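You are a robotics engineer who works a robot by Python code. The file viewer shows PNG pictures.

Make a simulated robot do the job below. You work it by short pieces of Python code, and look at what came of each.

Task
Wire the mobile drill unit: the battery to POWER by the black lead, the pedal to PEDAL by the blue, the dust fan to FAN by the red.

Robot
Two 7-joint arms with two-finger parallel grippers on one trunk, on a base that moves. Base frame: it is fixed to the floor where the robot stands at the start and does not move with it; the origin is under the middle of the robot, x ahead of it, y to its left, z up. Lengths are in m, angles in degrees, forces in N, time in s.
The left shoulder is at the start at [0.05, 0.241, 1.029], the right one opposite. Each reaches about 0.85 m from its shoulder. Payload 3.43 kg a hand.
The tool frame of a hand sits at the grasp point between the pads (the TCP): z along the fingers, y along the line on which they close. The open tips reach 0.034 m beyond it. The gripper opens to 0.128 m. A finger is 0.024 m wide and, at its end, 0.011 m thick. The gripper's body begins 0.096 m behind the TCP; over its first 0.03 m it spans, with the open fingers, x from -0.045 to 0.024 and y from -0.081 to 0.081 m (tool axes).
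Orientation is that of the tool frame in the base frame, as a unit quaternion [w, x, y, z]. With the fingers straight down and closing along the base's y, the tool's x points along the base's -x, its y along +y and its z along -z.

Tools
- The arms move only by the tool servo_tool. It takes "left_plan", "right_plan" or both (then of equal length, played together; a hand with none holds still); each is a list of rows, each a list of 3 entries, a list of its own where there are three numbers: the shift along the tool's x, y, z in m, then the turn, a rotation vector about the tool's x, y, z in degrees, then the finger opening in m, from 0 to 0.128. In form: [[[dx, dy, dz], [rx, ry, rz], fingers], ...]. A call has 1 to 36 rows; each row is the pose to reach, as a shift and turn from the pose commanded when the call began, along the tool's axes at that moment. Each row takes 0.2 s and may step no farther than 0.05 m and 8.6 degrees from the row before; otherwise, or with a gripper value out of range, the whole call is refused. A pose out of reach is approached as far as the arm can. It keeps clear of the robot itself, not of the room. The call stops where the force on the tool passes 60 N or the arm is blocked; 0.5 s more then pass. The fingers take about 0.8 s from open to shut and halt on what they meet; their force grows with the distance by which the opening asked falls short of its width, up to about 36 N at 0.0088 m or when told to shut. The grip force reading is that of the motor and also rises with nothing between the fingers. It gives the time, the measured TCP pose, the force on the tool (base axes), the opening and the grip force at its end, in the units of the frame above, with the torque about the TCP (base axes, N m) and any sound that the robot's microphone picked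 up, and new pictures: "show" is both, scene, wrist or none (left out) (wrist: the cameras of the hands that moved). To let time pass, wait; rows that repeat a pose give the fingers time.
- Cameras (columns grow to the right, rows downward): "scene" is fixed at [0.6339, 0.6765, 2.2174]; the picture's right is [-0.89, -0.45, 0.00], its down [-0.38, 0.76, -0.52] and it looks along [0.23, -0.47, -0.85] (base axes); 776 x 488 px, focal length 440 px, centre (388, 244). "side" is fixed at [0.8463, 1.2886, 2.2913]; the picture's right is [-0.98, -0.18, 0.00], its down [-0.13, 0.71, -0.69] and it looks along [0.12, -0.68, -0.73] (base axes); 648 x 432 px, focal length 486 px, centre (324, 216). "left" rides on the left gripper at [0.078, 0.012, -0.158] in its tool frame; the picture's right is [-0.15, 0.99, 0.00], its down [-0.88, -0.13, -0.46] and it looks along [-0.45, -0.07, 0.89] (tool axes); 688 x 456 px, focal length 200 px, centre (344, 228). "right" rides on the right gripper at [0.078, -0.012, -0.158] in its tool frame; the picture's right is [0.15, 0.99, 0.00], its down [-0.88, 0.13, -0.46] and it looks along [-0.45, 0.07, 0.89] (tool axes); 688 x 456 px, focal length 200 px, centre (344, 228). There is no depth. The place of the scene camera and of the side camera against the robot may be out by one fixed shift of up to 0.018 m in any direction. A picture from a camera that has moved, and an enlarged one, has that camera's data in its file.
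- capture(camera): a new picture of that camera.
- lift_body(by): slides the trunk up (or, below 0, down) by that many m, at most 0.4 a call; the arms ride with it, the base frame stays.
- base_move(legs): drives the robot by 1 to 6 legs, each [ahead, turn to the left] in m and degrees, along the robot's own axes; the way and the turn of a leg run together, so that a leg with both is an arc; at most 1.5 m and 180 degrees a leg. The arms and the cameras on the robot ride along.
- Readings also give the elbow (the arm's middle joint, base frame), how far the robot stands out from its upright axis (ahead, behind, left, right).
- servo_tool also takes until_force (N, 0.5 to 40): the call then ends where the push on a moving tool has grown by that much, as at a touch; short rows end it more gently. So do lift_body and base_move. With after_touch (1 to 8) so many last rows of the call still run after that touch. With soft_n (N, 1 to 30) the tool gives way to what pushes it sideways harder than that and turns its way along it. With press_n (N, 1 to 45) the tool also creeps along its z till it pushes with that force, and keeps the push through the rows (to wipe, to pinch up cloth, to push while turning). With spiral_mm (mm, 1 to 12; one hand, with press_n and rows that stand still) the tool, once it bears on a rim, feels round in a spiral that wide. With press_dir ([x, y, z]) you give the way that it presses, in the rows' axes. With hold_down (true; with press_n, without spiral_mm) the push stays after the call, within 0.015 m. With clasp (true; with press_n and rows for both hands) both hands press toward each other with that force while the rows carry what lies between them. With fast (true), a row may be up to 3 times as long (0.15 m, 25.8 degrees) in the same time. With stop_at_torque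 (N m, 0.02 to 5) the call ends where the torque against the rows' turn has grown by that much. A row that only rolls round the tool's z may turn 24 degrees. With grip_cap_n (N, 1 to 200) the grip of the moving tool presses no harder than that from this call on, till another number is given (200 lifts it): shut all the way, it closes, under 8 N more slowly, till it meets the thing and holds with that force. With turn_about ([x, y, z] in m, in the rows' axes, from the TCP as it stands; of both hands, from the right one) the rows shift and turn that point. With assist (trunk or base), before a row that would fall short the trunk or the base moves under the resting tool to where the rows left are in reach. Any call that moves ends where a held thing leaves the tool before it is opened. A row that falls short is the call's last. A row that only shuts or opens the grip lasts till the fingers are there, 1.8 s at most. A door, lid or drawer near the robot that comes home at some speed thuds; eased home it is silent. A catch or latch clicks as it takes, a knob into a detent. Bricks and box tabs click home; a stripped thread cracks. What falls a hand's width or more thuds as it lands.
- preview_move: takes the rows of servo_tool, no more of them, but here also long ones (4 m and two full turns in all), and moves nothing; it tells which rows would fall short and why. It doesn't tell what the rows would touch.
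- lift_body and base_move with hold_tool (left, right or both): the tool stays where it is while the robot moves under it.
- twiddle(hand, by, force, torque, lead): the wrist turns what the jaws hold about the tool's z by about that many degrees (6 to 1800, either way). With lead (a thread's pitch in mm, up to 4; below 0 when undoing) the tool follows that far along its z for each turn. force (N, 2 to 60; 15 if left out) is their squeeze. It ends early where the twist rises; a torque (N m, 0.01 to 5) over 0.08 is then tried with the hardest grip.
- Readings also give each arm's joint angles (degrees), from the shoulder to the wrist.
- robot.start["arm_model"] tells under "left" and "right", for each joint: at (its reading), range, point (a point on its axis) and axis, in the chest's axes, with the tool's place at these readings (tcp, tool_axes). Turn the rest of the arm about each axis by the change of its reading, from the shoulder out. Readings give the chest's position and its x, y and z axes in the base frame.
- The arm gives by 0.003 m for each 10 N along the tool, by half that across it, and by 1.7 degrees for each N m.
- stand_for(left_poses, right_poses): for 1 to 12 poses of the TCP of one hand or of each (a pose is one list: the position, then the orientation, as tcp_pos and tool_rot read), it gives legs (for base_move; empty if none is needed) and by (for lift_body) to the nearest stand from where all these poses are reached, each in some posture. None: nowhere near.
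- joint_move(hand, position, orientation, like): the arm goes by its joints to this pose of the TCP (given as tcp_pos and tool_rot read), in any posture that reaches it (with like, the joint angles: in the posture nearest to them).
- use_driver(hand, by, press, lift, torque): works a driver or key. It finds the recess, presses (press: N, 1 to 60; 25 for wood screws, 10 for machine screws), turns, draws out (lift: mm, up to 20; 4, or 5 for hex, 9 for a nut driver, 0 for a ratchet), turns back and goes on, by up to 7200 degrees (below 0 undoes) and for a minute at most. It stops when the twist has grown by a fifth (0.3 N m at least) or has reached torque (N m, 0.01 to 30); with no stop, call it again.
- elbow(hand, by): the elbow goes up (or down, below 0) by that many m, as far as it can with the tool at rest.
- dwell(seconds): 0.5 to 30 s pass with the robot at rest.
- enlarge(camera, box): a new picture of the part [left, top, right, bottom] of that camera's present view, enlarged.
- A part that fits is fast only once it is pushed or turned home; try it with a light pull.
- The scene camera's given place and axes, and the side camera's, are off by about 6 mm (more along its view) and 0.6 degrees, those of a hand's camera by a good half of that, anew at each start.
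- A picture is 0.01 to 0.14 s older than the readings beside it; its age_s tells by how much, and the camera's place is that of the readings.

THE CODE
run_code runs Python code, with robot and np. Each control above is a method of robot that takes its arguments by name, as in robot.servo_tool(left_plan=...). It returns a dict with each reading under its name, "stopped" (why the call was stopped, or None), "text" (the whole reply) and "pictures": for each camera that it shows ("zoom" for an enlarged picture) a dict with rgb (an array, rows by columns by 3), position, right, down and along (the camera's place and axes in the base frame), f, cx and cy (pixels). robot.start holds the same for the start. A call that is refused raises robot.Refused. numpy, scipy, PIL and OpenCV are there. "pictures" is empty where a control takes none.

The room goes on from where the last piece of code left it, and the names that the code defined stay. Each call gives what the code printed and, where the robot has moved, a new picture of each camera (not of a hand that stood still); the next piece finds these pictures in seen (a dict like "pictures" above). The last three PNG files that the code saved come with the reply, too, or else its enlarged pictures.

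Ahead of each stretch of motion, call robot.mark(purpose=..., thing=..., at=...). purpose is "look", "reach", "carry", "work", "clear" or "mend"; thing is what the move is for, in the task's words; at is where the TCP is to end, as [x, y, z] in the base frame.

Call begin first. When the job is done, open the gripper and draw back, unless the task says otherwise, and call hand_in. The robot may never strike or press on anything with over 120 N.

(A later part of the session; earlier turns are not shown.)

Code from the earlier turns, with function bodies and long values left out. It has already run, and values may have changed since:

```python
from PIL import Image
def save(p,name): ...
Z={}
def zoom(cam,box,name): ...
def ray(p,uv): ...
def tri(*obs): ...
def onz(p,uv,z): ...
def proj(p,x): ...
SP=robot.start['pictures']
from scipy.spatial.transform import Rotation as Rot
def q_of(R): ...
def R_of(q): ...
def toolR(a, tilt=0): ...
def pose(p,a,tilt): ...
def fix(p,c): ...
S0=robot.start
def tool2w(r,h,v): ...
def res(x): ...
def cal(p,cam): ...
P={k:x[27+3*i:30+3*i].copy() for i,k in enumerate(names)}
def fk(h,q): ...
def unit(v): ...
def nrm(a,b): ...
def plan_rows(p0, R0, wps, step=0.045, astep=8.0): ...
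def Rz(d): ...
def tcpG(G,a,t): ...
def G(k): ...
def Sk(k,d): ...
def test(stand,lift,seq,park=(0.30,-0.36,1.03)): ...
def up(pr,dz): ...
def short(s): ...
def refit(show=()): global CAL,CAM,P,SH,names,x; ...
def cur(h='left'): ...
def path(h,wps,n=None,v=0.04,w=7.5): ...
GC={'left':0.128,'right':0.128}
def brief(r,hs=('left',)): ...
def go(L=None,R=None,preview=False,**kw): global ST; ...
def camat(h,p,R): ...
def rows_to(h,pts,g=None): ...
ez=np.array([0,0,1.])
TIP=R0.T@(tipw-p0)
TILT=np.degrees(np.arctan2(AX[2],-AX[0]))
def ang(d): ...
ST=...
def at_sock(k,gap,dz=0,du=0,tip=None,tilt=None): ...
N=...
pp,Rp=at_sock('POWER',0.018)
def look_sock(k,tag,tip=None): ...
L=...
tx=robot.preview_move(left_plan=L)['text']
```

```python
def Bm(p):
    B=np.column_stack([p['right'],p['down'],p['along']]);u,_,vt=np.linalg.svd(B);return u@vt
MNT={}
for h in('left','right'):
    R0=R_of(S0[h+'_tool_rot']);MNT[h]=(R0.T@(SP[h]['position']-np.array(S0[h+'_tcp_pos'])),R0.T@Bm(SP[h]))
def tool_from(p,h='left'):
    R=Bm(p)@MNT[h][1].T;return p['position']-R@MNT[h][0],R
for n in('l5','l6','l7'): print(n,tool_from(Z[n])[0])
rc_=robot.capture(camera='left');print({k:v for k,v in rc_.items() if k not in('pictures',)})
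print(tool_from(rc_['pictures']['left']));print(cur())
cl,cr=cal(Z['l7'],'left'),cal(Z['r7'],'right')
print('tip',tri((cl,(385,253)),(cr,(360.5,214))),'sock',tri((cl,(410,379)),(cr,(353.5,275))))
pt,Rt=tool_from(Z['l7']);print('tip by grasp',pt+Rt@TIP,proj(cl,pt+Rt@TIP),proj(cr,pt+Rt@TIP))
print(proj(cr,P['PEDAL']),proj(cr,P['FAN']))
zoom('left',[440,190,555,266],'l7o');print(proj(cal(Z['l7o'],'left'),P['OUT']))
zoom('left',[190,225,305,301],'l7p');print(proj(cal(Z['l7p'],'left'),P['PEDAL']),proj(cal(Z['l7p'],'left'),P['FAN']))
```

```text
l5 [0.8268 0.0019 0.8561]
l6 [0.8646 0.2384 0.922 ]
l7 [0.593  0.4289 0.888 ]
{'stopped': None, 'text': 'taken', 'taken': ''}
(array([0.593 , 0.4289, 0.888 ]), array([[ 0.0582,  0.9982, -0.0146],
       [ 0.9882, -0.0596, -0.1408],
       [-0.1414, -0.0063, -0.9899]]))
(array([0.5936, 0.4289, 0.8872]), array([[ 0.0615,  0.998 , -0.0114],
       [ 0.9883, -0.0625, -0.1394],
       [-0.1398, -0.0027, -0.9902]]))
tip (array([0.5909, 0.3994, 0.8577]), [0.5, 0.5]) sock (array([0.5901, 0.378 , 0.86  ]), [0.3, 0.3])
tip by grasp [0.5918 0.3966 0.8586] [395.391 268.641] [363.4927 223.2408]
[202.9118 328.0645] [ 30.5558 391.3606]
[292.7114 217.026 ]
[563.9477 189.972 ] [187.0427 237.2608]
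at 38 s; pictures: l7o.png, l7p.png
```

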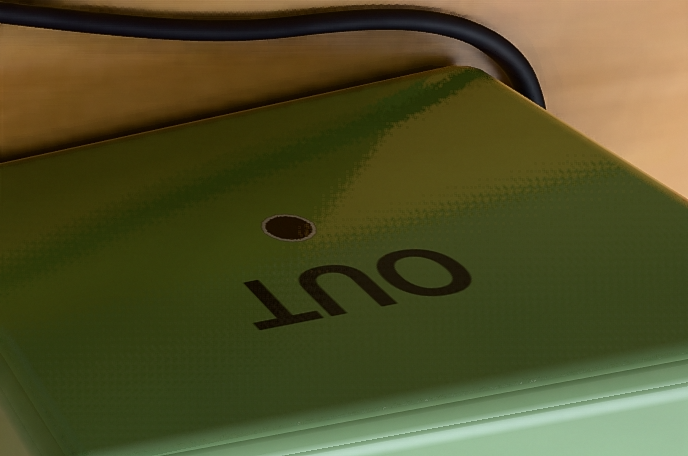

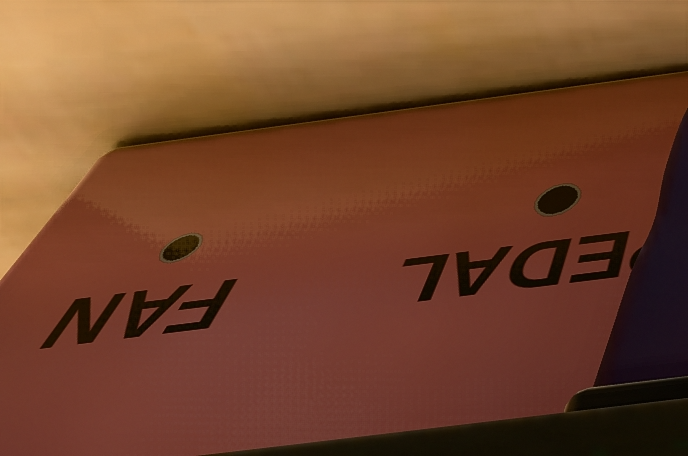

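```python
from PIL import ImageDraw
def crop(n,cx,cy,w=60,h=45,marks=(),s=6,gain=1.0):
    im=Image.fromarray(np.clip(np.asarray(Z[n]['rgb']).astype(float)*gain,0,255).astype('uint8')).crop((cx-w,cy-h,cx+w,cy+h)).resize((2*w*s,2*h*s),Image.BICUBIC)
    d=ImageDraw.Draw(im)
    for m in marks:
        X,Y=(m[0]-cx+w)*s,(m[1]-cy+h)*s;d.line([X-7,Y,X+7,Y],fill=(0,255,0));d.line([X,Y-7,X,Y+7],fill=(0,255,0))
    return im
crop('r7',358,235,60,55,[(360.5,214),(353.5,275)],gain=1.4).save('a.png')
crop('l7',390,315,80,95,[(385,253),(411,380)],s=4,gain=2).save('b.png')
```

```text
at 38 s; pictures: a.png, b.png
```

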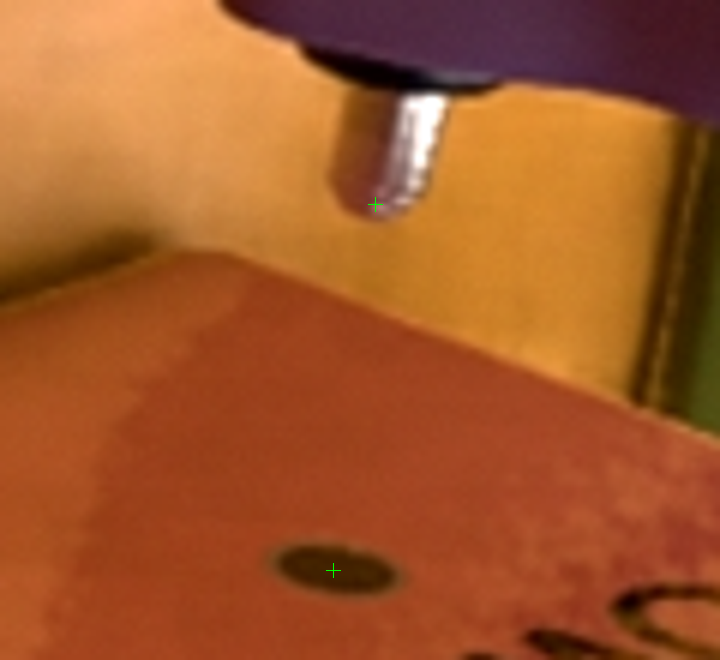

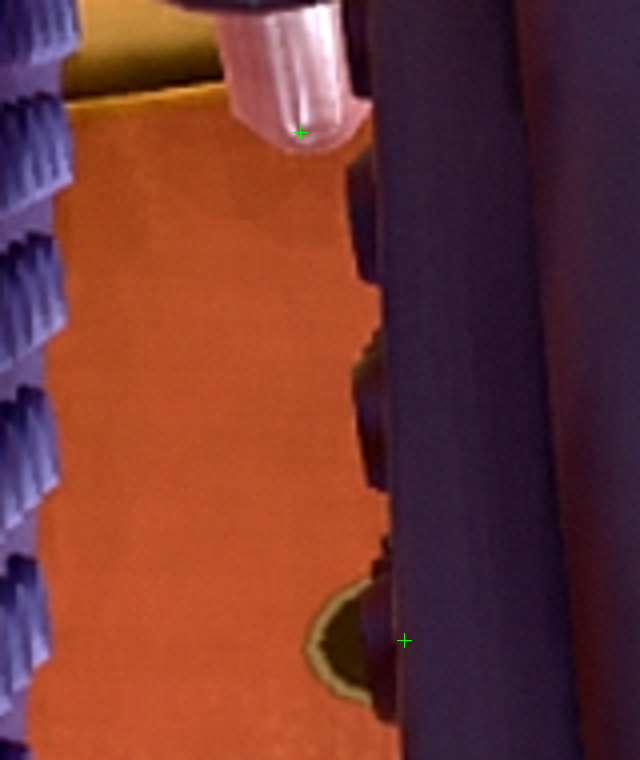

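```python
def delta(k,tag,ltip,lsock,rtip,rsock):
    cl,cr=cal(Z['l'+tag],'left'),cal(Z['r'+tag],'right')
    a,e1=tri((cl,ltip),(cr,rtip));b,e2=tri((cl,lsock),(cr,rsock));d=b-a;u=np.cross(ez,N[k])
    print('tip',a,e1,'sock',b,e2,'gap %.1f lat(u) %.1f up %.1f mm'%(-d@N[k]*1e3,d@u*1e3,d[2]*1e3));return d,a,b
d,a_,b_=delta('POWER','7',(385,253),(417,379),(360.7,214),(353.8,275))
def rel(h,moves,g=None):
    """rows from world-frame offsets, orientation kept"""
    p0,R0=cur(h);return [[(R0.T@np.array(m)).tolist(),[0,0,0],float(GC[h] if g is None else g)] for m in moves]
n=N['POWER'];lat=d-n*(d@n);ax=n*(d@n)+n*0.004
robot.mark(purpose='work',thing='black lead into POWER',at=(cur()[0]+d-n*0.009).tolist())
go(rel('left',[lat*0.7+ax*0.35,lat+ax*0.8,lat+ax]))
look_sock('POWER','8')
```

```text
tip [0.5909 0.3995 0.8578] [0.5, 0.5] sock [0.591  0.3774 0.8596] [0.4, 0.4] gap 22.0 lat(u) -1.5 up 1.8 mm
left pos [0.5937 0.4082 0.8875] F [0.0, -0.8, -1.2] T [0.03, 0.01, -0.03] w 0.0105 gf 36.3 q [98.8, 19.4, -98.9, 118.0, 86.5, -82.6, 103.7]
None ['clock: 38.9', "left joints allow a turn about the tool's z of: [270.0, -70.0]"]
left pred sock [382.097  261.5629] tip [389.352  273.1497]
right pred sock [344.1388 272.5989] tip [345.6293 277.3815]
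at 39 s; pictures: scene, left, side, l8.png, r8.png
```

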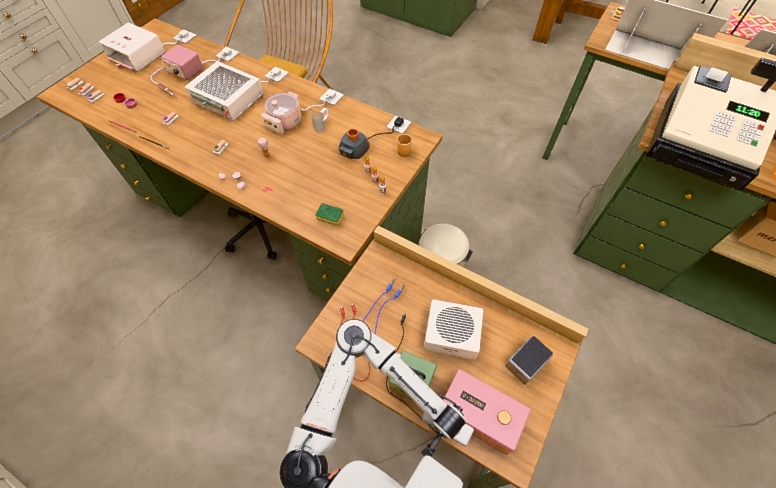

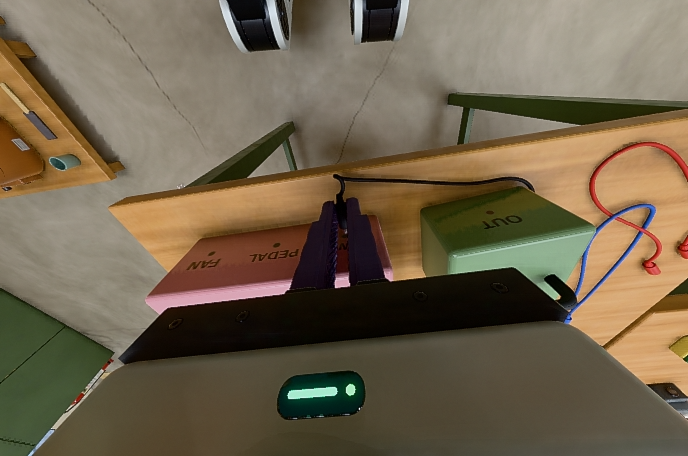

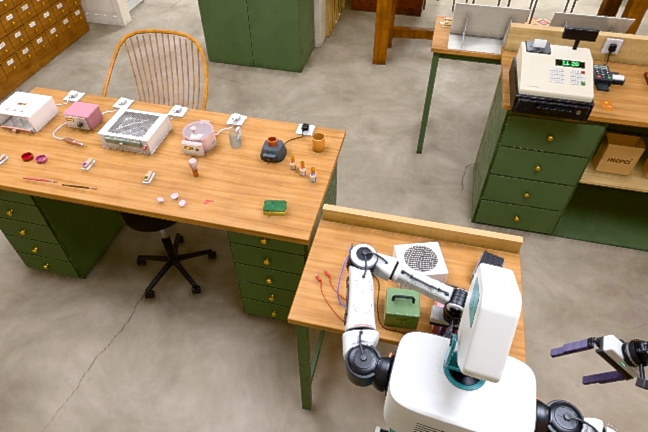

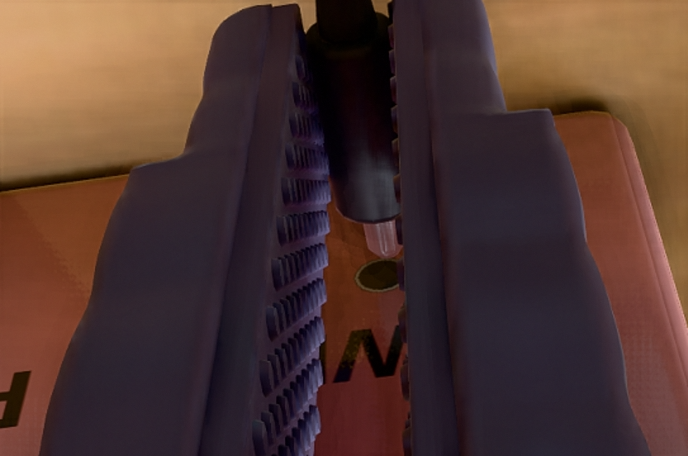

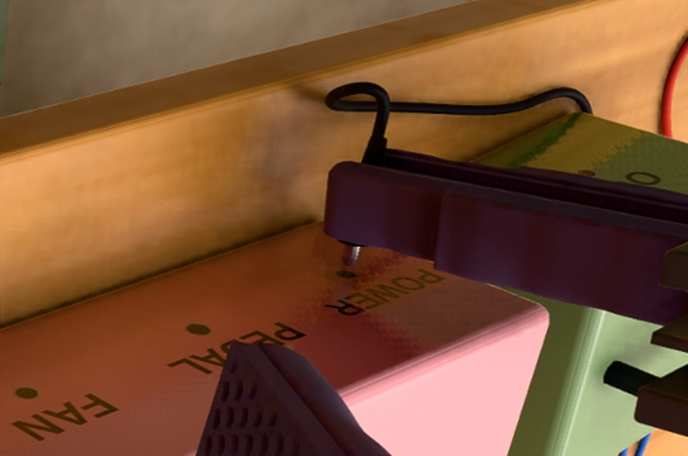

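```python
crop('r8',348,262,30,28,[(349,264),(346,274.5)],s=12,gain=1.8).save('a.png')
crop('l8',382,255,50,50,[(385,253),(381,276)],s=8,gain=2).save('b.png')
d,a_,b_=delta('POWER','8',(385,253),(381,276),(349,264),(346,274.5))
```

```text
tip [0.5929 0.3803 0.8586] [0.6, 0.6] sock [0.5916 0.3769 0.8591] [0.6, 0.6] gap 3.5 lat(u) 1.1 up 0.5 mm
at 39 s; pictures: a.png, b.png
```

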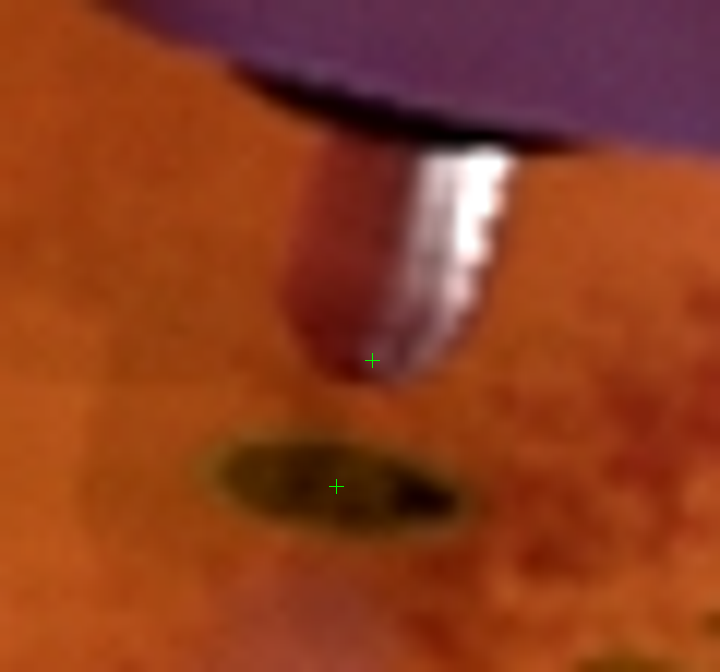

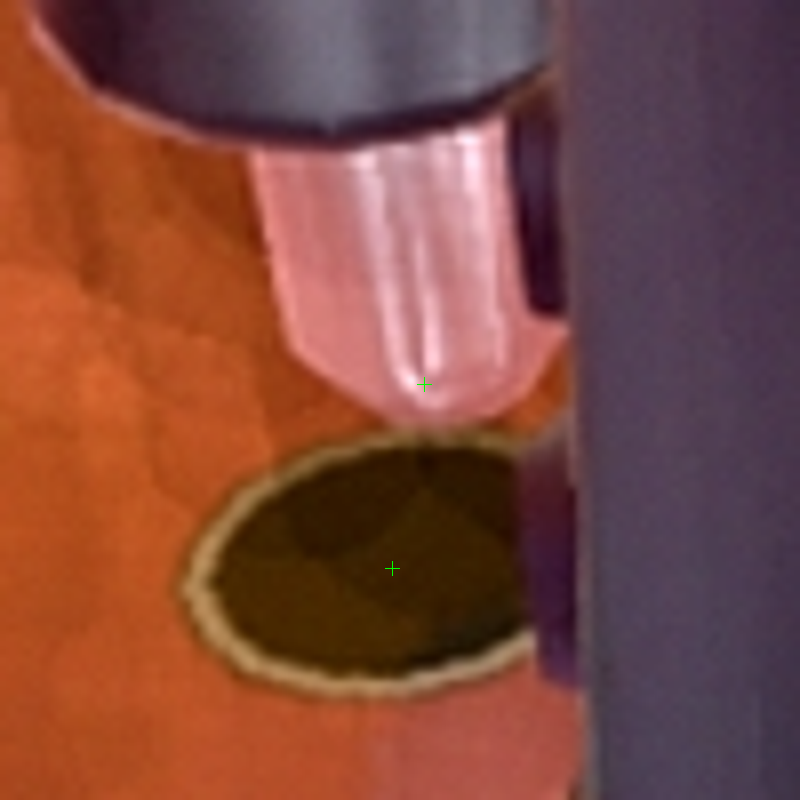

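```python
u=np.cross(ez,n);lat=u*0.0009+ez*0.0004
go(rel('left',[lat-n*s for s in(0.001,0.003,0.005,0.007,0.009,0.0105,0.012,0.013,0.014,0.015)]),until_force=14)
look_sock('POWER','9')
```

```text
left pos [0.5931 0.3984 0.8896] F [1.8, 8.3, 4.2] T [0.12, -0.03, 0.04] w 0.0105 gf 36.0 q [98.6, 19.6, -98.8, 115.4, 87.1, -82.8, 100.8]
None ['clock: 41.4', "left joints allow a turn about the tool's z of: [270.0, -70.0]"]
left pred sock [373.186  202.4965] tip [391.169  278.0344]
right pred sock [349.9171 266.3914] tip [349.846  298.1441]
at 41 s; pictures: scene, left, side, l9.png, r9.png
```

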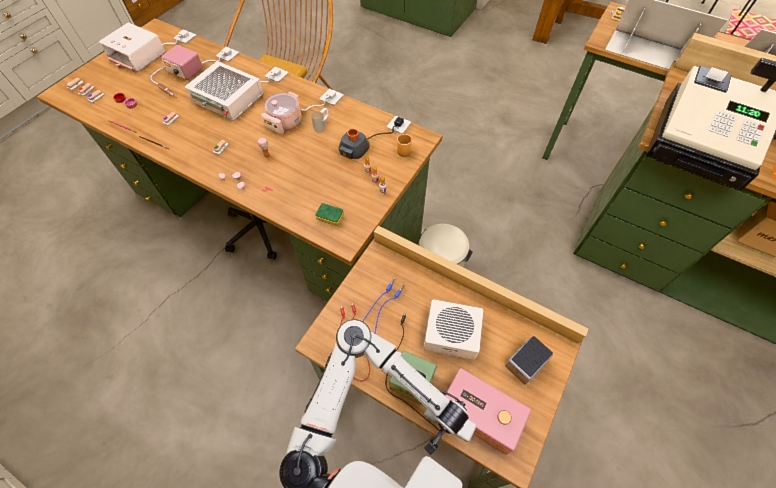

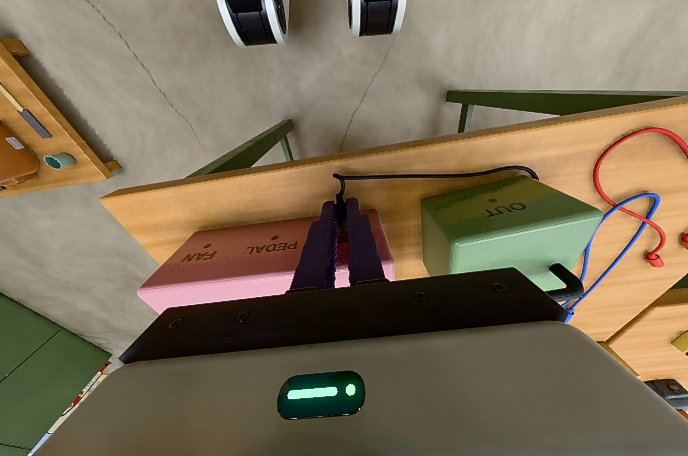

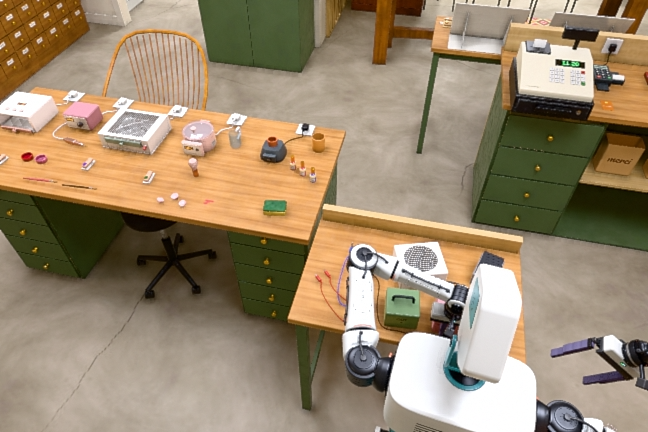

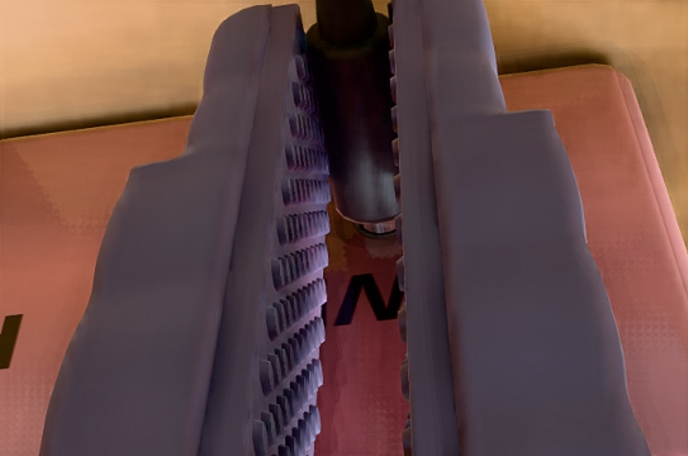

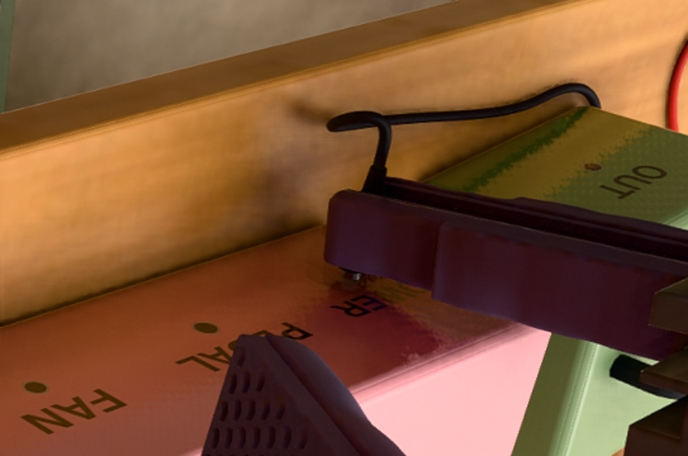

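```python
def Rside(yaw,roll,tilt=0): return Rz(yaw)@Rot.from_euler('x',roll,degrees=True).as_matrix()@toolR([1,0],tilt)
def tipp(p,R): return np.array(p,float)-R[:,2]*0.034
print(cur('right'),ST['right_joint angles'])
Rs=Rside(-95,25)
Rr=path('right',[(tipp([0.37,0.36,0.995],Rs),Rside(-98,28),0.05),(tipp([0.51,0.285,0.965],Rs),Rs,0.0),(tipp([0.545,0.275,0.92],Rs),Rs,0.0)],v=0.035)
print(len(Rr));go(R=Rr,preview=True)
c=camat('right',tipp([0.545,0.275,0.912],Rs),Rs);print(c['position'],{k:proj(c,P[k]).round(0).tolist() for k in N})
```

```text
(array([0.2431, 0.5246, 1.0116]), array([[ 0.2259,  0.7997,  0.5563],
       [ 0.9741, -0.1872, -0.1265],
       [ 0.003 ,  0.5705, -0.8213]])) [93.9, 100.7, -77.4, 120.4, -51.0, 88.6, -151.2]
13
every row is in reach
[0.4581 0.3623 1.0803] {'POWER': [369.0, 105.0], 'OUT': [457.0, 119.0], 'INPUT': [393.0, 238.0], 'LINK': [263.0, 285.0], 'PEDAL': [302.0, 92.0], 'FAN': [206.0, 72.0]}
at 41 s; pictures: scene, side
```

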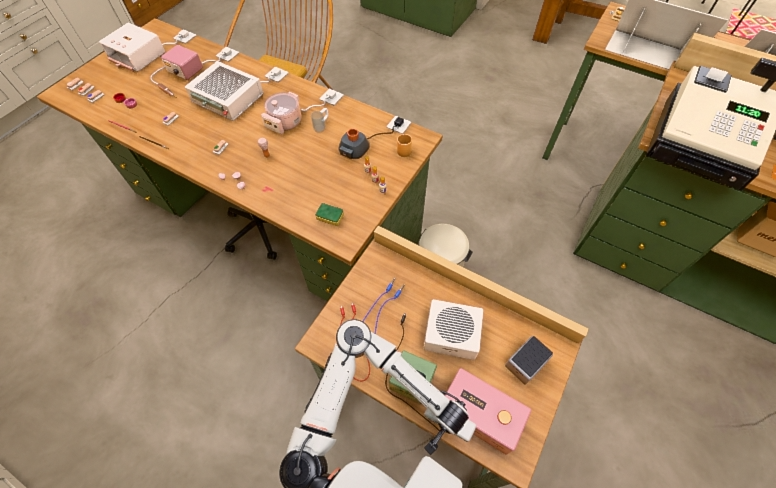

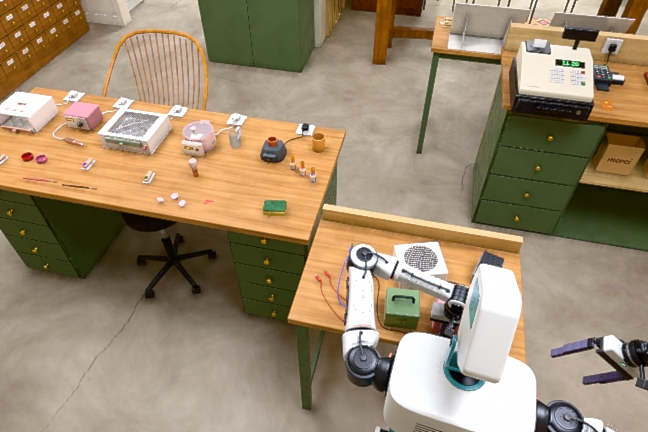

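```python
robot.mark(purpose='reach',thing='drill unit (to steady it)',at=tipp([0.545,0.275,0.912],Rs).tolist())
go(R=Rr);brief(ST)
def hold(nw=25,n=6):
    R0=cur('right')[1]
    go(R=[[[0,0,0],[0,0,0],GC['right']]]*n,press_n=nw,press_dir=(R0.T@(-ez)).tolist(),hold_down=True)
hold();brief(ST)
```

```text
right pos [0.5307 0.2755 0.9494] F [-0.5, 0.1, -0.4] T [-0.01, -0.01, 0.01] w 0.0 gf 26.5 q [92.9, 25.5, -86.2, 84.3, -73.3, 74.9, -125.7]
None ['clock: 44.5', "right joints allow a turn about the tool's z of: [330.0, -40.0]"]
left pos [0.594  0.3955 0.8883] F [1.6, 4.0, 3.8] T [0.09, -0.04, 0.01] w 0.0105 gf 35.5 q [99.2, 19.7, -98.3, 115.4, 87.6, -83.2, 100.7]
None ['clock: 44.5', "right joints allow a turn about the tool's z of: [330.0, -40.0]"]
right pos [0.5304 0.276  0.949 ] F [-3.2, 2.5, 24.1] T [0.14, -0.01, 0.0] w 0.0 gf 26.5 q [92.4, 26.0, -85.9, 84.7, -73.6, 74.1, -126.0]
None ['clock: 45.8', "right joints allow a turn about the tool's z of: [330.0, -40.0]"]
left pos [0.5939 0.3956 0.8882] F [3.3, 1.2, 0.4] T [0.03, -0.02, 0.06] w 0.0105 gf 35.8 q [99.1, 19.7, -98.4, 115.3, 87.3, -83.1, 100.7]
None ['clock: 45.8', "right joints allow a turn about the tool's z of: [330.0, -40.0]"]
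at 46 s; pictures: scene, right, side
```

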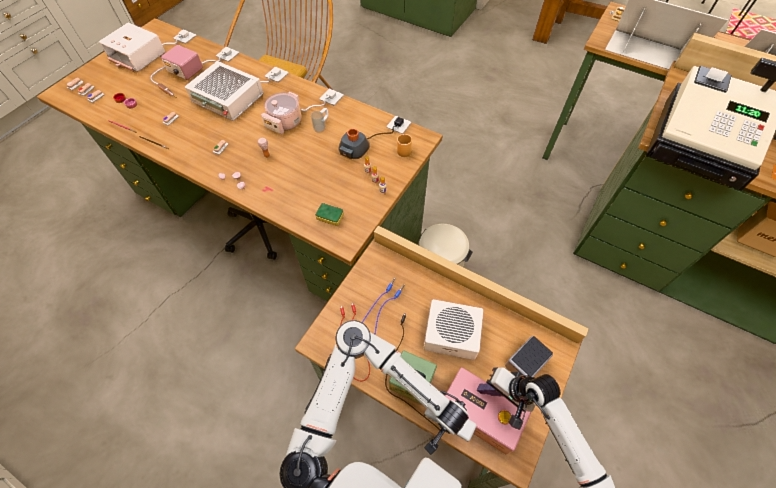

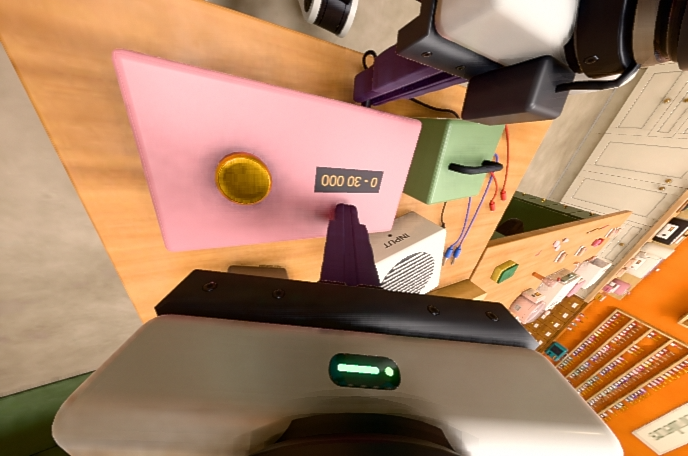

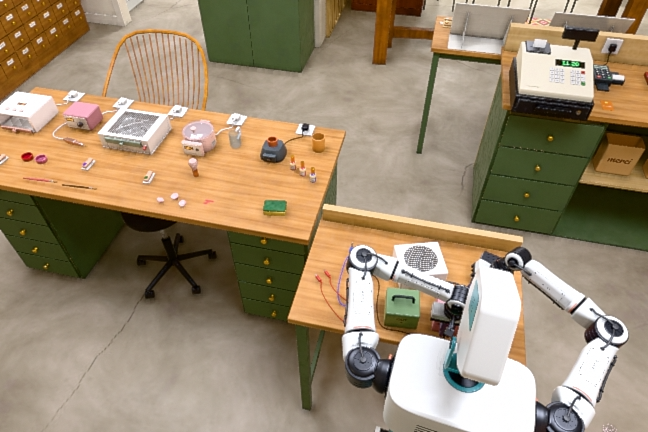

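```python
robot.mark(purpose='work',thing='black lead into POWER',at=(cur()[0]-n*0.003).tolist())
zoom('left',[295,200,385,260],'l10')
go(rel('left',[-n*s for s in(0.0015,0.003,0.004,0.005,0.006,0.007,0.008,0.009)]),until_force=18);brief(ST,['right'])
zoom('left',[295,200,385,260],'l11')
```

```text
left pos [0.5933 0.3915 0.8896] F [3.9, 8.0, 1.9] T [0.23, -0.14, 0.1] w 0.0105 gf 36.0 q [98.9, 19.8, -98.3, 113.8, 88.0, -83.3, 98.9]
None ['clock: 47.7', "left joints allow a turn about the tool's z of: [270.0, -70.0]", 'heard: snap']
right pos [0.5303 0.2753 0.949 ] F [-3.3, 3.3, 25.3] T [0.19, -0.02, -0.05] w 0.0 gf 26.9 q [92.4, 25.9, -86.0, 84.5, -73.6, 74.0, -126.0]
None ['clock: 47.7', "left joints allow a turn about the tool's z of: [270.0, -70.0]", 'heard: snap']
at 48 s; pictures: scene, left, side, l10.png, l11.png
```

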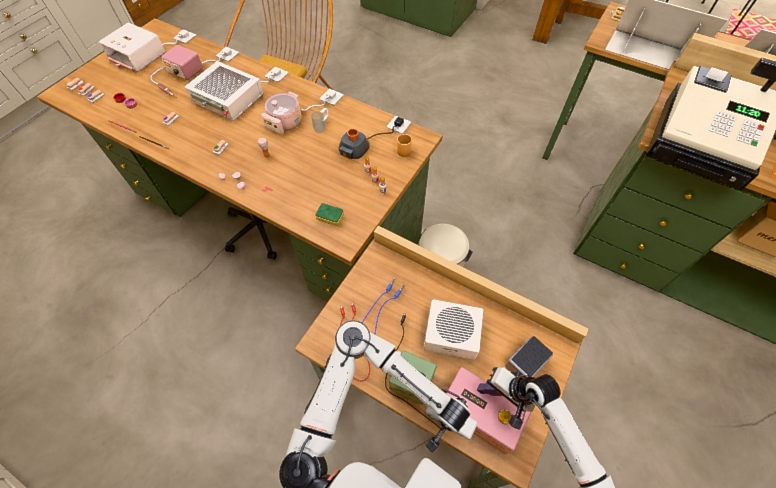

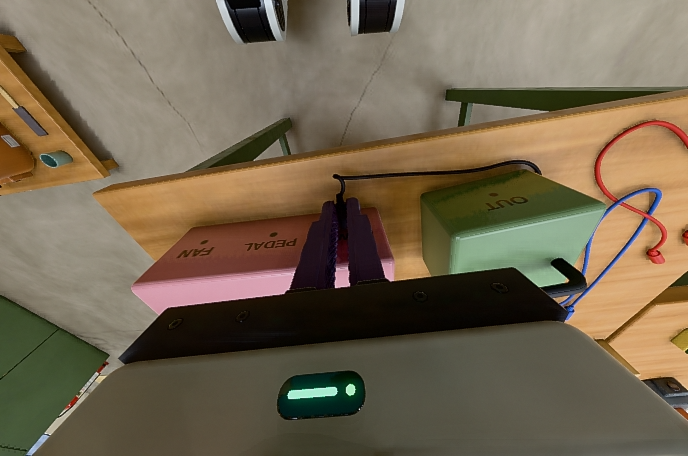

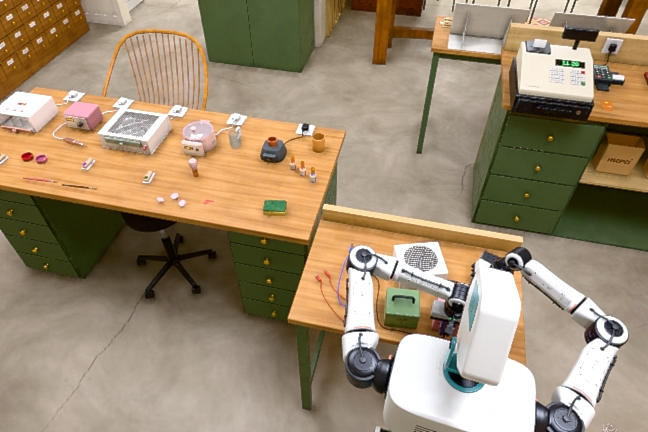

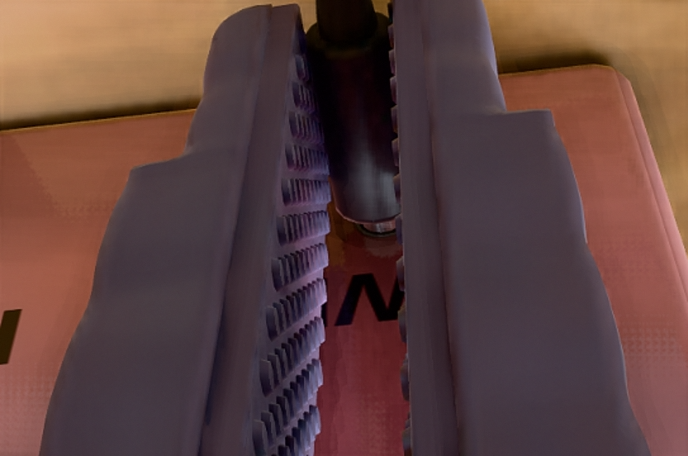

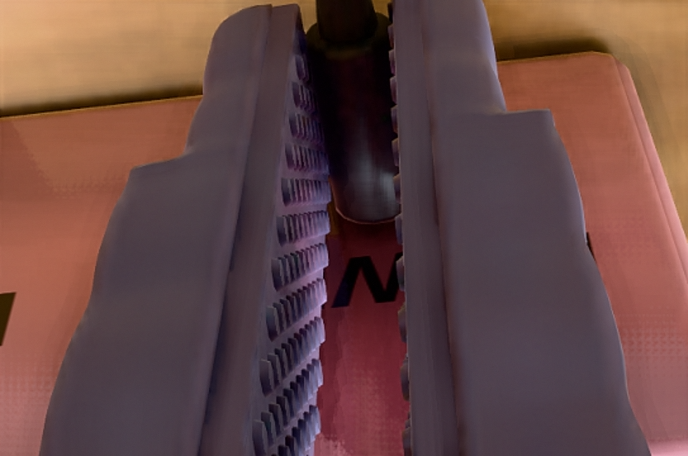

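```python
zoom('scene',[360,275,490,357],'c12');zoom('right',[405,150,520,290],'r12')
c=cal(Z['c12'],'scene');print(c['f'],c['cx'],c['cy'])
```

```text
2618.6 167.8 -184.5
at 48 s; pictures: c12.png, r12.png
```

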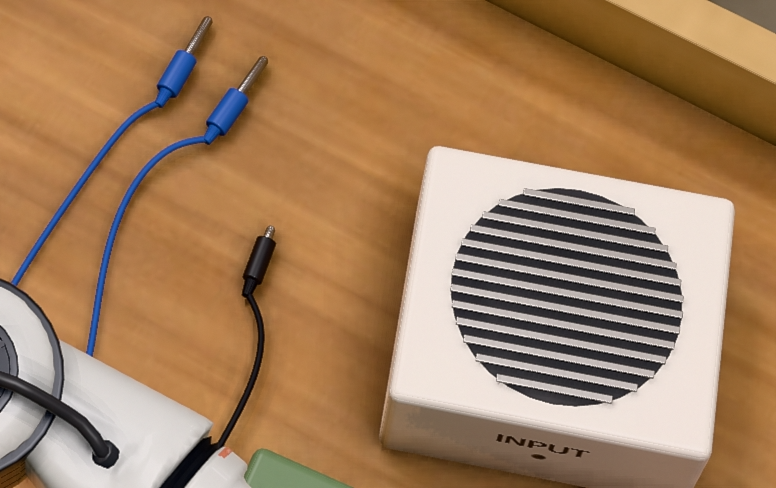

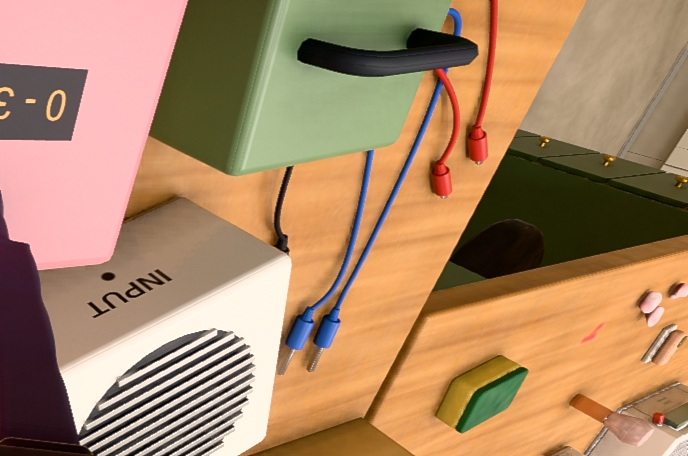

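```python
def plug_from(n,f,rr,tip=None,z=0.8252):
    c=cal(Z[n],{'s':'side','c':'scene','l':'left','r':'right'}[n[0]]);F=onz(c,f,z);Rr_=onz(c,rr,z)
    a=unit((onz(c,tip,z) if tip else F)-Rr_);print('front',F,'rear',Rr_,'dir %.1f'%np.degrees(np.arctan2(a[1],a[0])));return F,a
F,a=plug_from('c12',(266,239),(253,279),(271,227))
print('ref blue',onz(cal(Z['c12'],'scene'),(208,17),0.8265),P['blue1tip'])
t=8
pg,Rg=tcpG(F-a*0.0165,a,t)
def release_rows(h,back,g=0.028):
    R0=cur(h)[1];b=(R0.T@back).tolist()
    return [[b,[0,0,0],0.0],[b,[0,0,0],g]]
def path_from(h,start_off,g0,wps,**kw):
    """path that begins at the commanded pose shifted by start_off (which takes up the preload)"""
    old=GC[h];GC[h]=g0;rows=path(h,wps,**kw);GC[h]=old
    b=cur(h)[1].T@start_off
    return [[(np.array(r_[0])+b).tolist(),r_[1],r_[2]] for r_ in rows]
p0,R0=cur();back=n*0.004
L=release_rows('left',back)+path_from('left',back,0.028,[(p0+n*0.006+ez*0.05,R0,0.028),(np.array([0.65,0.385,0.995]),toolR(ang(-92),4),0.028),(np.array([0.80,0.25,0.99]),toolR(a,6),0.028),(pg-Rg[:,2]*0.04,Rg,0.028)],v=0.036)
Rb=Rside(-80,30);bt=np.array([0.71,0.283,0.903])
pr,R0r=cur('right')
Rr=[[[0,0,0],[0,0,0],0.0]]*7
Rr=Rr+path('right',[(pr+ez*0.035,R0r,0.0),(tipp(bt+[-0.05,0,0.05],Rb),Rb,0.0),(tipp(bt+ez*0.018,Rb),Rb,0.0)],n=len(L)-7)
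print(len(L),len(Rr),pg);go(L,Rr,preview=True)
```

```text
front [0.8579 0.1325 0.8252] rear [0.8539 0.1578 0.8252] dir -82.1
ref blue [0.9512 0.02   0.8265] [0.9505 0.0197 0.825 ]
17 17 [0.8551 0.1531 0.8554]
every row is in reach
at 48 s; pictures: scene, side
```

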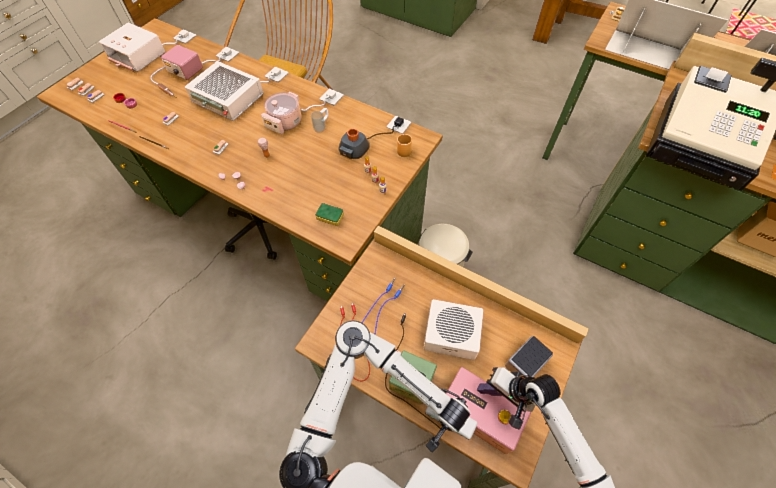

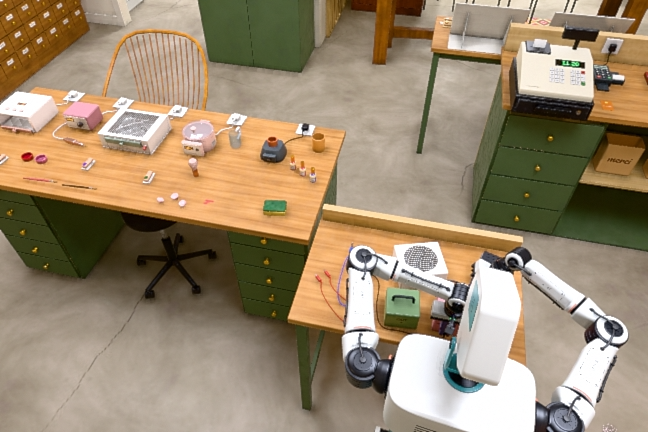

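```python
robot.mark(purpose='clear',thing='black lead',at=(p0+ez*0.05).tolist())
go(release_rows('left',back))
p0,R0=cur()
L=path('left',[(p0+n*0.006+ez*0.05,R0,0.028),(np.array([0.65,0.385,0.995]),toolR(ang(-92),4),0.028),(np.array([0.80,0.25,0.99]),toolR(a,6),0.028),(pg-Rg[:,2]*0.04,Rg,0.028)],v=0.034)
pr,R0r=cur('right')
Rr=[[[0,0,0],[0,0,0],0.0]]*5+path('right',[(pr+ez*0.035,R0r,0.0),(tipp(bt+[-0.05,0,0.05],Rb),Rb,0.0),(tipp(bt+ez*0.018,Rb),Rb,0.0)],n=len(L)-5)
tx=robot.preview_move(left_plan=L,right_plan=Rr)['text'];print(len(L),len(Rr),tx)
if 'every row' in tx:
    robot.mark(purpose='reach',thing='black lead, other plug',at=pg.tolist())
    go(L,Rr);zoom('left',[295,172,385,232],'l13');c=cal(Z['l13'],'left');print(proj(c,F),proj(c,F-a*0.0255))
```

```text
left pos [0.5926 0.3894 0.8882] F [0.1, 0.0, 0.6] T [0.03, 0.01, -0.01] w 0.0276 gf 0.0 q [98.7, 19.9, -98.3, 114.1, 87.2, -82.9, 99.3]
None ['clock: 49.2', "left joints allow a turn about the tool's z of: [270.0, -70.0]"]
15 15 every row is in reach
left pos [0.8546 0.1584 0.8945] F [0.1, -0.5, 1.3] T [0.01, 0.03, 0.0] w 0.0276 gf 0.1 q [94.6, 47.6, -95.6, 79.1, 87.5, -83.2, 48.3]
right pos [0.6907 0.2813 0.9405] F [-7.5, 1.4, 11.7] T [0.0, 0.17, 0.04] w 0.0 gf 26.1 q [89.6, -0.1, -84.0, 63.6, -72.2, 74.9, -136.6]
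None ['clock: 53.4', "left joints allow a turn about the tool's z of: [220.0, -120.0]", "right joints allow a turn about the tool's z of: [340.0, -30.0]"]
[362.0438 298.9245] [335.8083 151.8507]
at 53 s; pictures: scene, right, left, side, l13.png
```

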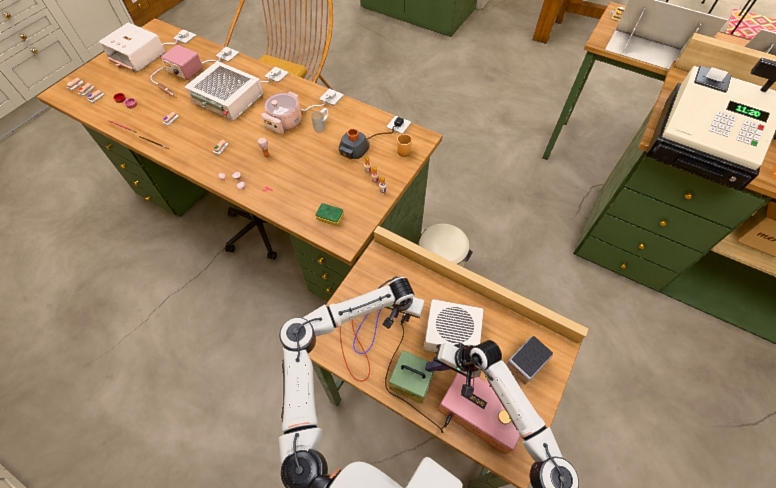

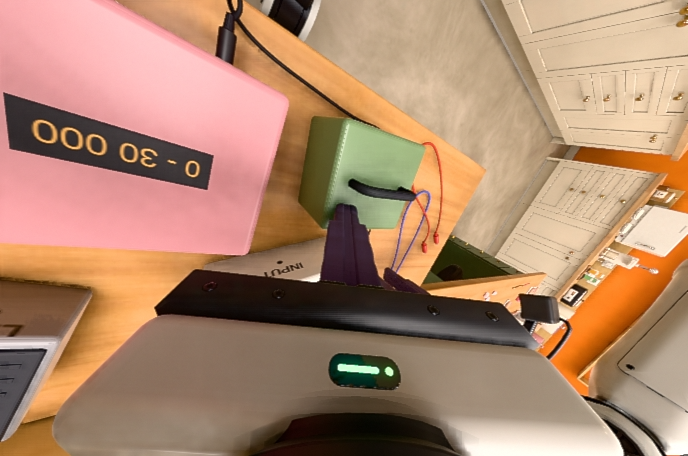

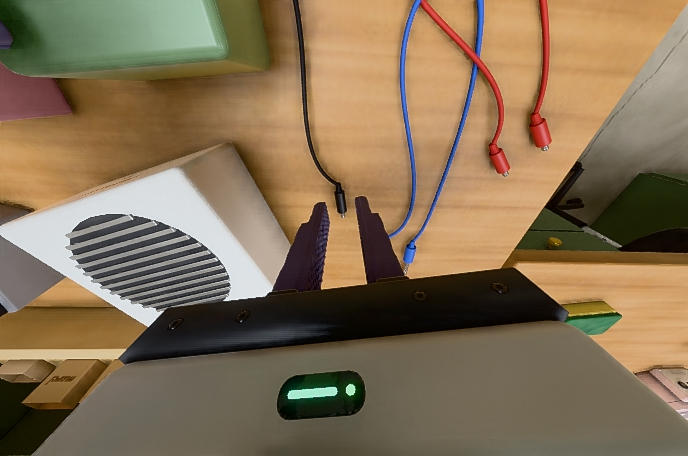

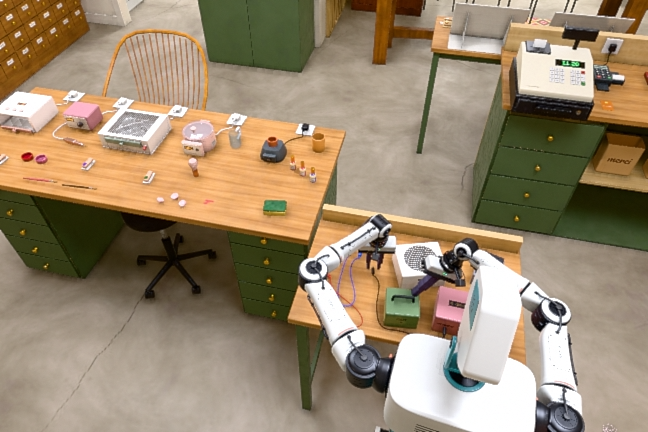

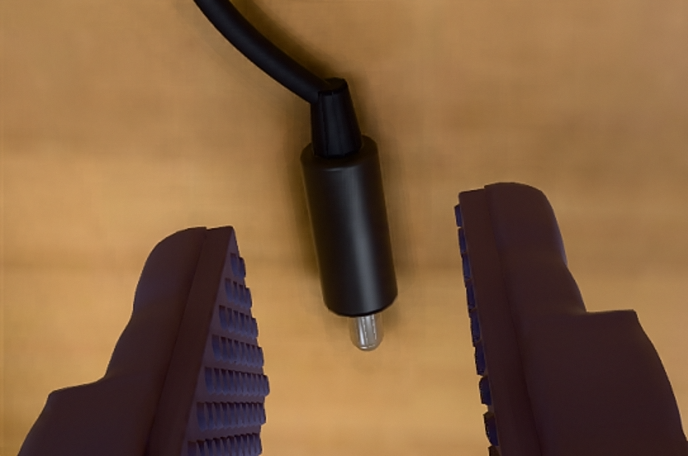

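```python
def descend(F,a,t=8,back=0.0165,zt=0.8543):
    pg,Rg=tcpG(F-a*back,a,t);pg[2]=zt
    p0,R0=cur();top=pg+ez*0.003
    pts_=[(p0+(top-p0)*np.array([min(1,u*1.6),min(1,u*1.6),u]),Rg) for u in(0.3,0.6,0.85,1.0)]+[(top-ez*0.001*i,Rg) for i in range(1,7)]
    pts_.append((pts_[-1][0]+ez*0.0008,Rg))
    print('aim',pg);go(rows_to('left',pts_),until_force=2.5,after_touch=1)
F,a=plug_from('l13',(361,298.5),(339.5,151),(368,346))
off=cur()[0]-tool_from(Z['l13'])[0];print('reading minus camera-derived',off)
descend(F+off*np.array([1,1,0])*0.5,a)
zoom('left',[295,185,385,245],'l14')
```

```text
front [0.8578 0.1326 0.8252] rear [0.8549 0.1579 0.8252] dir -83.6
reading minus camera-derived [-0.0015 -0.0006 -0.001 ]
aim [0.8547 0.1529 0.8543]
left pos [0.8541 0.1534 0.8561] F [1.2, -0.5, -0.6] T [0.02, -0.02, 0.06] w 0.0276 gf 0.1 q [90.1, 46.9, -95.9, 77.7, 85.5, -78.7, 46.4]
None ['clock: 57.0', "left joints allow a turn about the tool's z of: [210.0, -120.0]", 'a touch in row 9; it went on from row 11']
at 57 s; pictures: scene, left, side, l14.png
```

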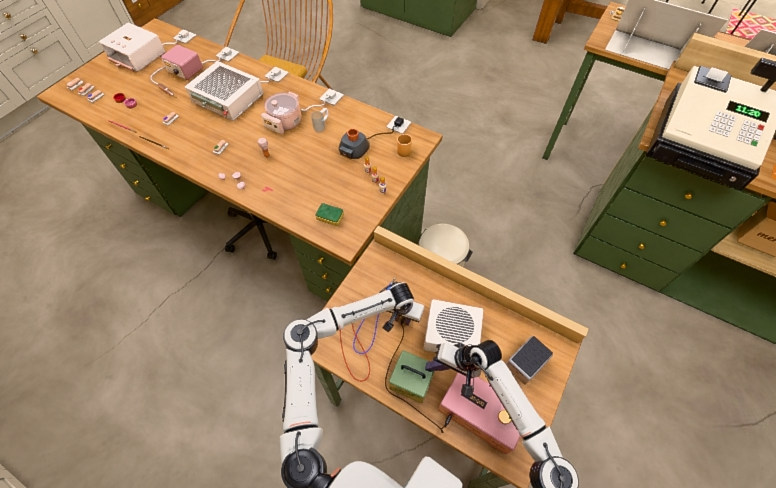

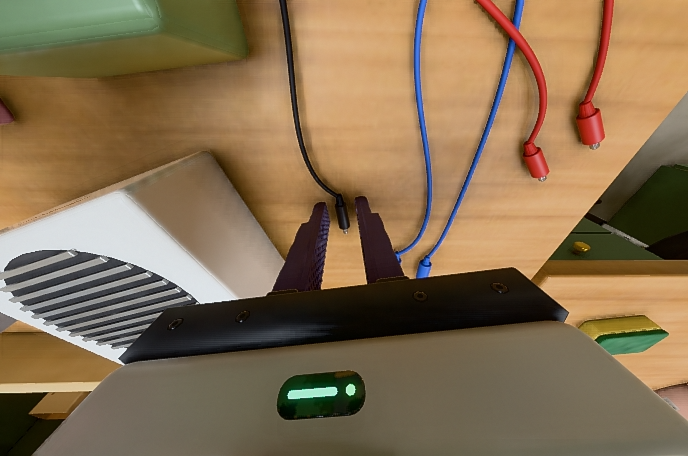

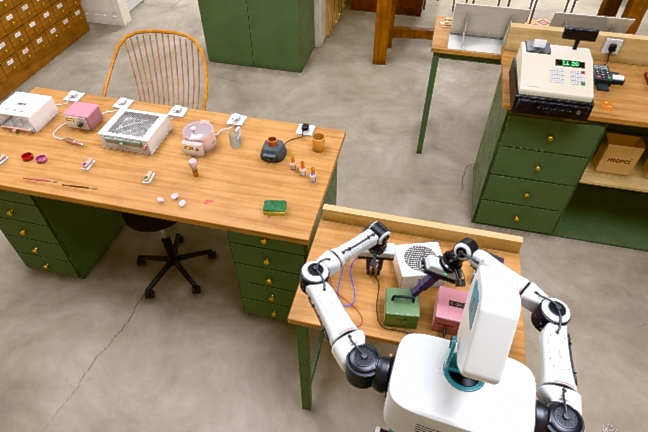

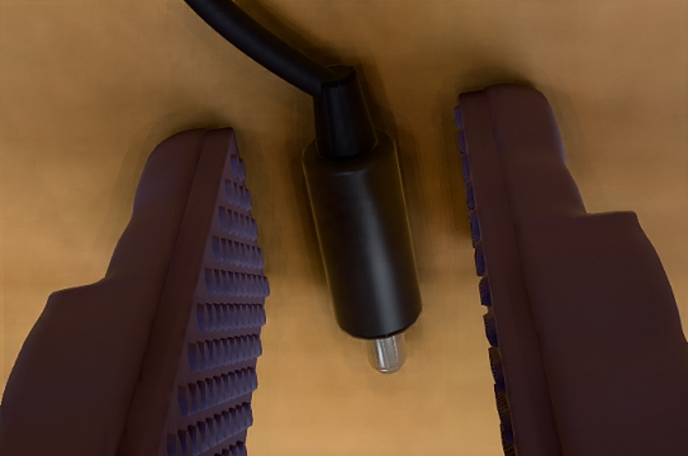

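```python
go([[[0,0,0],[0,0,0],0.0]]);zoom('left',[295,185,385,245],'l15')
MC=lambda n,h='left':(lambda pr,c:dict(c,position=pr[1].T@(c['position']-pr[0]),right=pr[1].T@c['right'],down=pr[1].T@c['down'],along=pr[1].T@c['along']))(tool_from(Z[n],h),cal(Z[n],h))
def tip_in_tool(n,uv,tilt,h_tcp):
    # h_tcp: height of the TCP over the plug's axis at the grasp
    o,d=ray(MC(n),uv);R=toolR([1,0],tilt);up_=R.T@ez
    return o+d*((-h_tcp-o@up_)/(d@up_))
print('first plug',tip_in_tool('l5',(384,366),8.2,0.0293))
TILT=np.degrees(np.arcsin(-cur()[1][2,0]));print(TILT)
TIP=tip_in_tool('l15',(385,368),TILT,0.0300);TIP[1]=TIP[1];print(TIP)
P['OUT'][2]=0.860
pp,Rp=at_sock('OUT',0.011);print(pp)
p0,R0=cur()
L=path('left',[(p0+np.array([0,0.008,0.04]),R0,0.0),(np.array([0.855,0.36,0.915]),toolR(ang(-88),2),0.0),(np.array([0.80,0.428,0.908]),toolR(ang(-88),2),0.0),(pp,Rp,0.0)],v=0.028)
tx=robot.preview_move(left_plan=L)['text'];print(len(L),tx)
```

```text
left pos [0.8545 0.1531 0.856 ] F [0.5, -0.4, 1.9] T [0.05, -0.02, 0.0] w 0.0107 gf 36.3 q [90.1, 46.9, -95.9, 77.7, 85.4, -78.7, 46.4]
None ['clock: 57.7', "left joints allow a turn about the tool's z of: [210.0, -120.0]"]
first plug [-0.0248 -0.0002  0.0332]
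8.04181294166758
[-0.0255 -0.0002  0.0339]
[0.7373 0.4147 0.89  ]
16 every row is in reach
at 58 s; pictures: scene, left, side, l15.png
```

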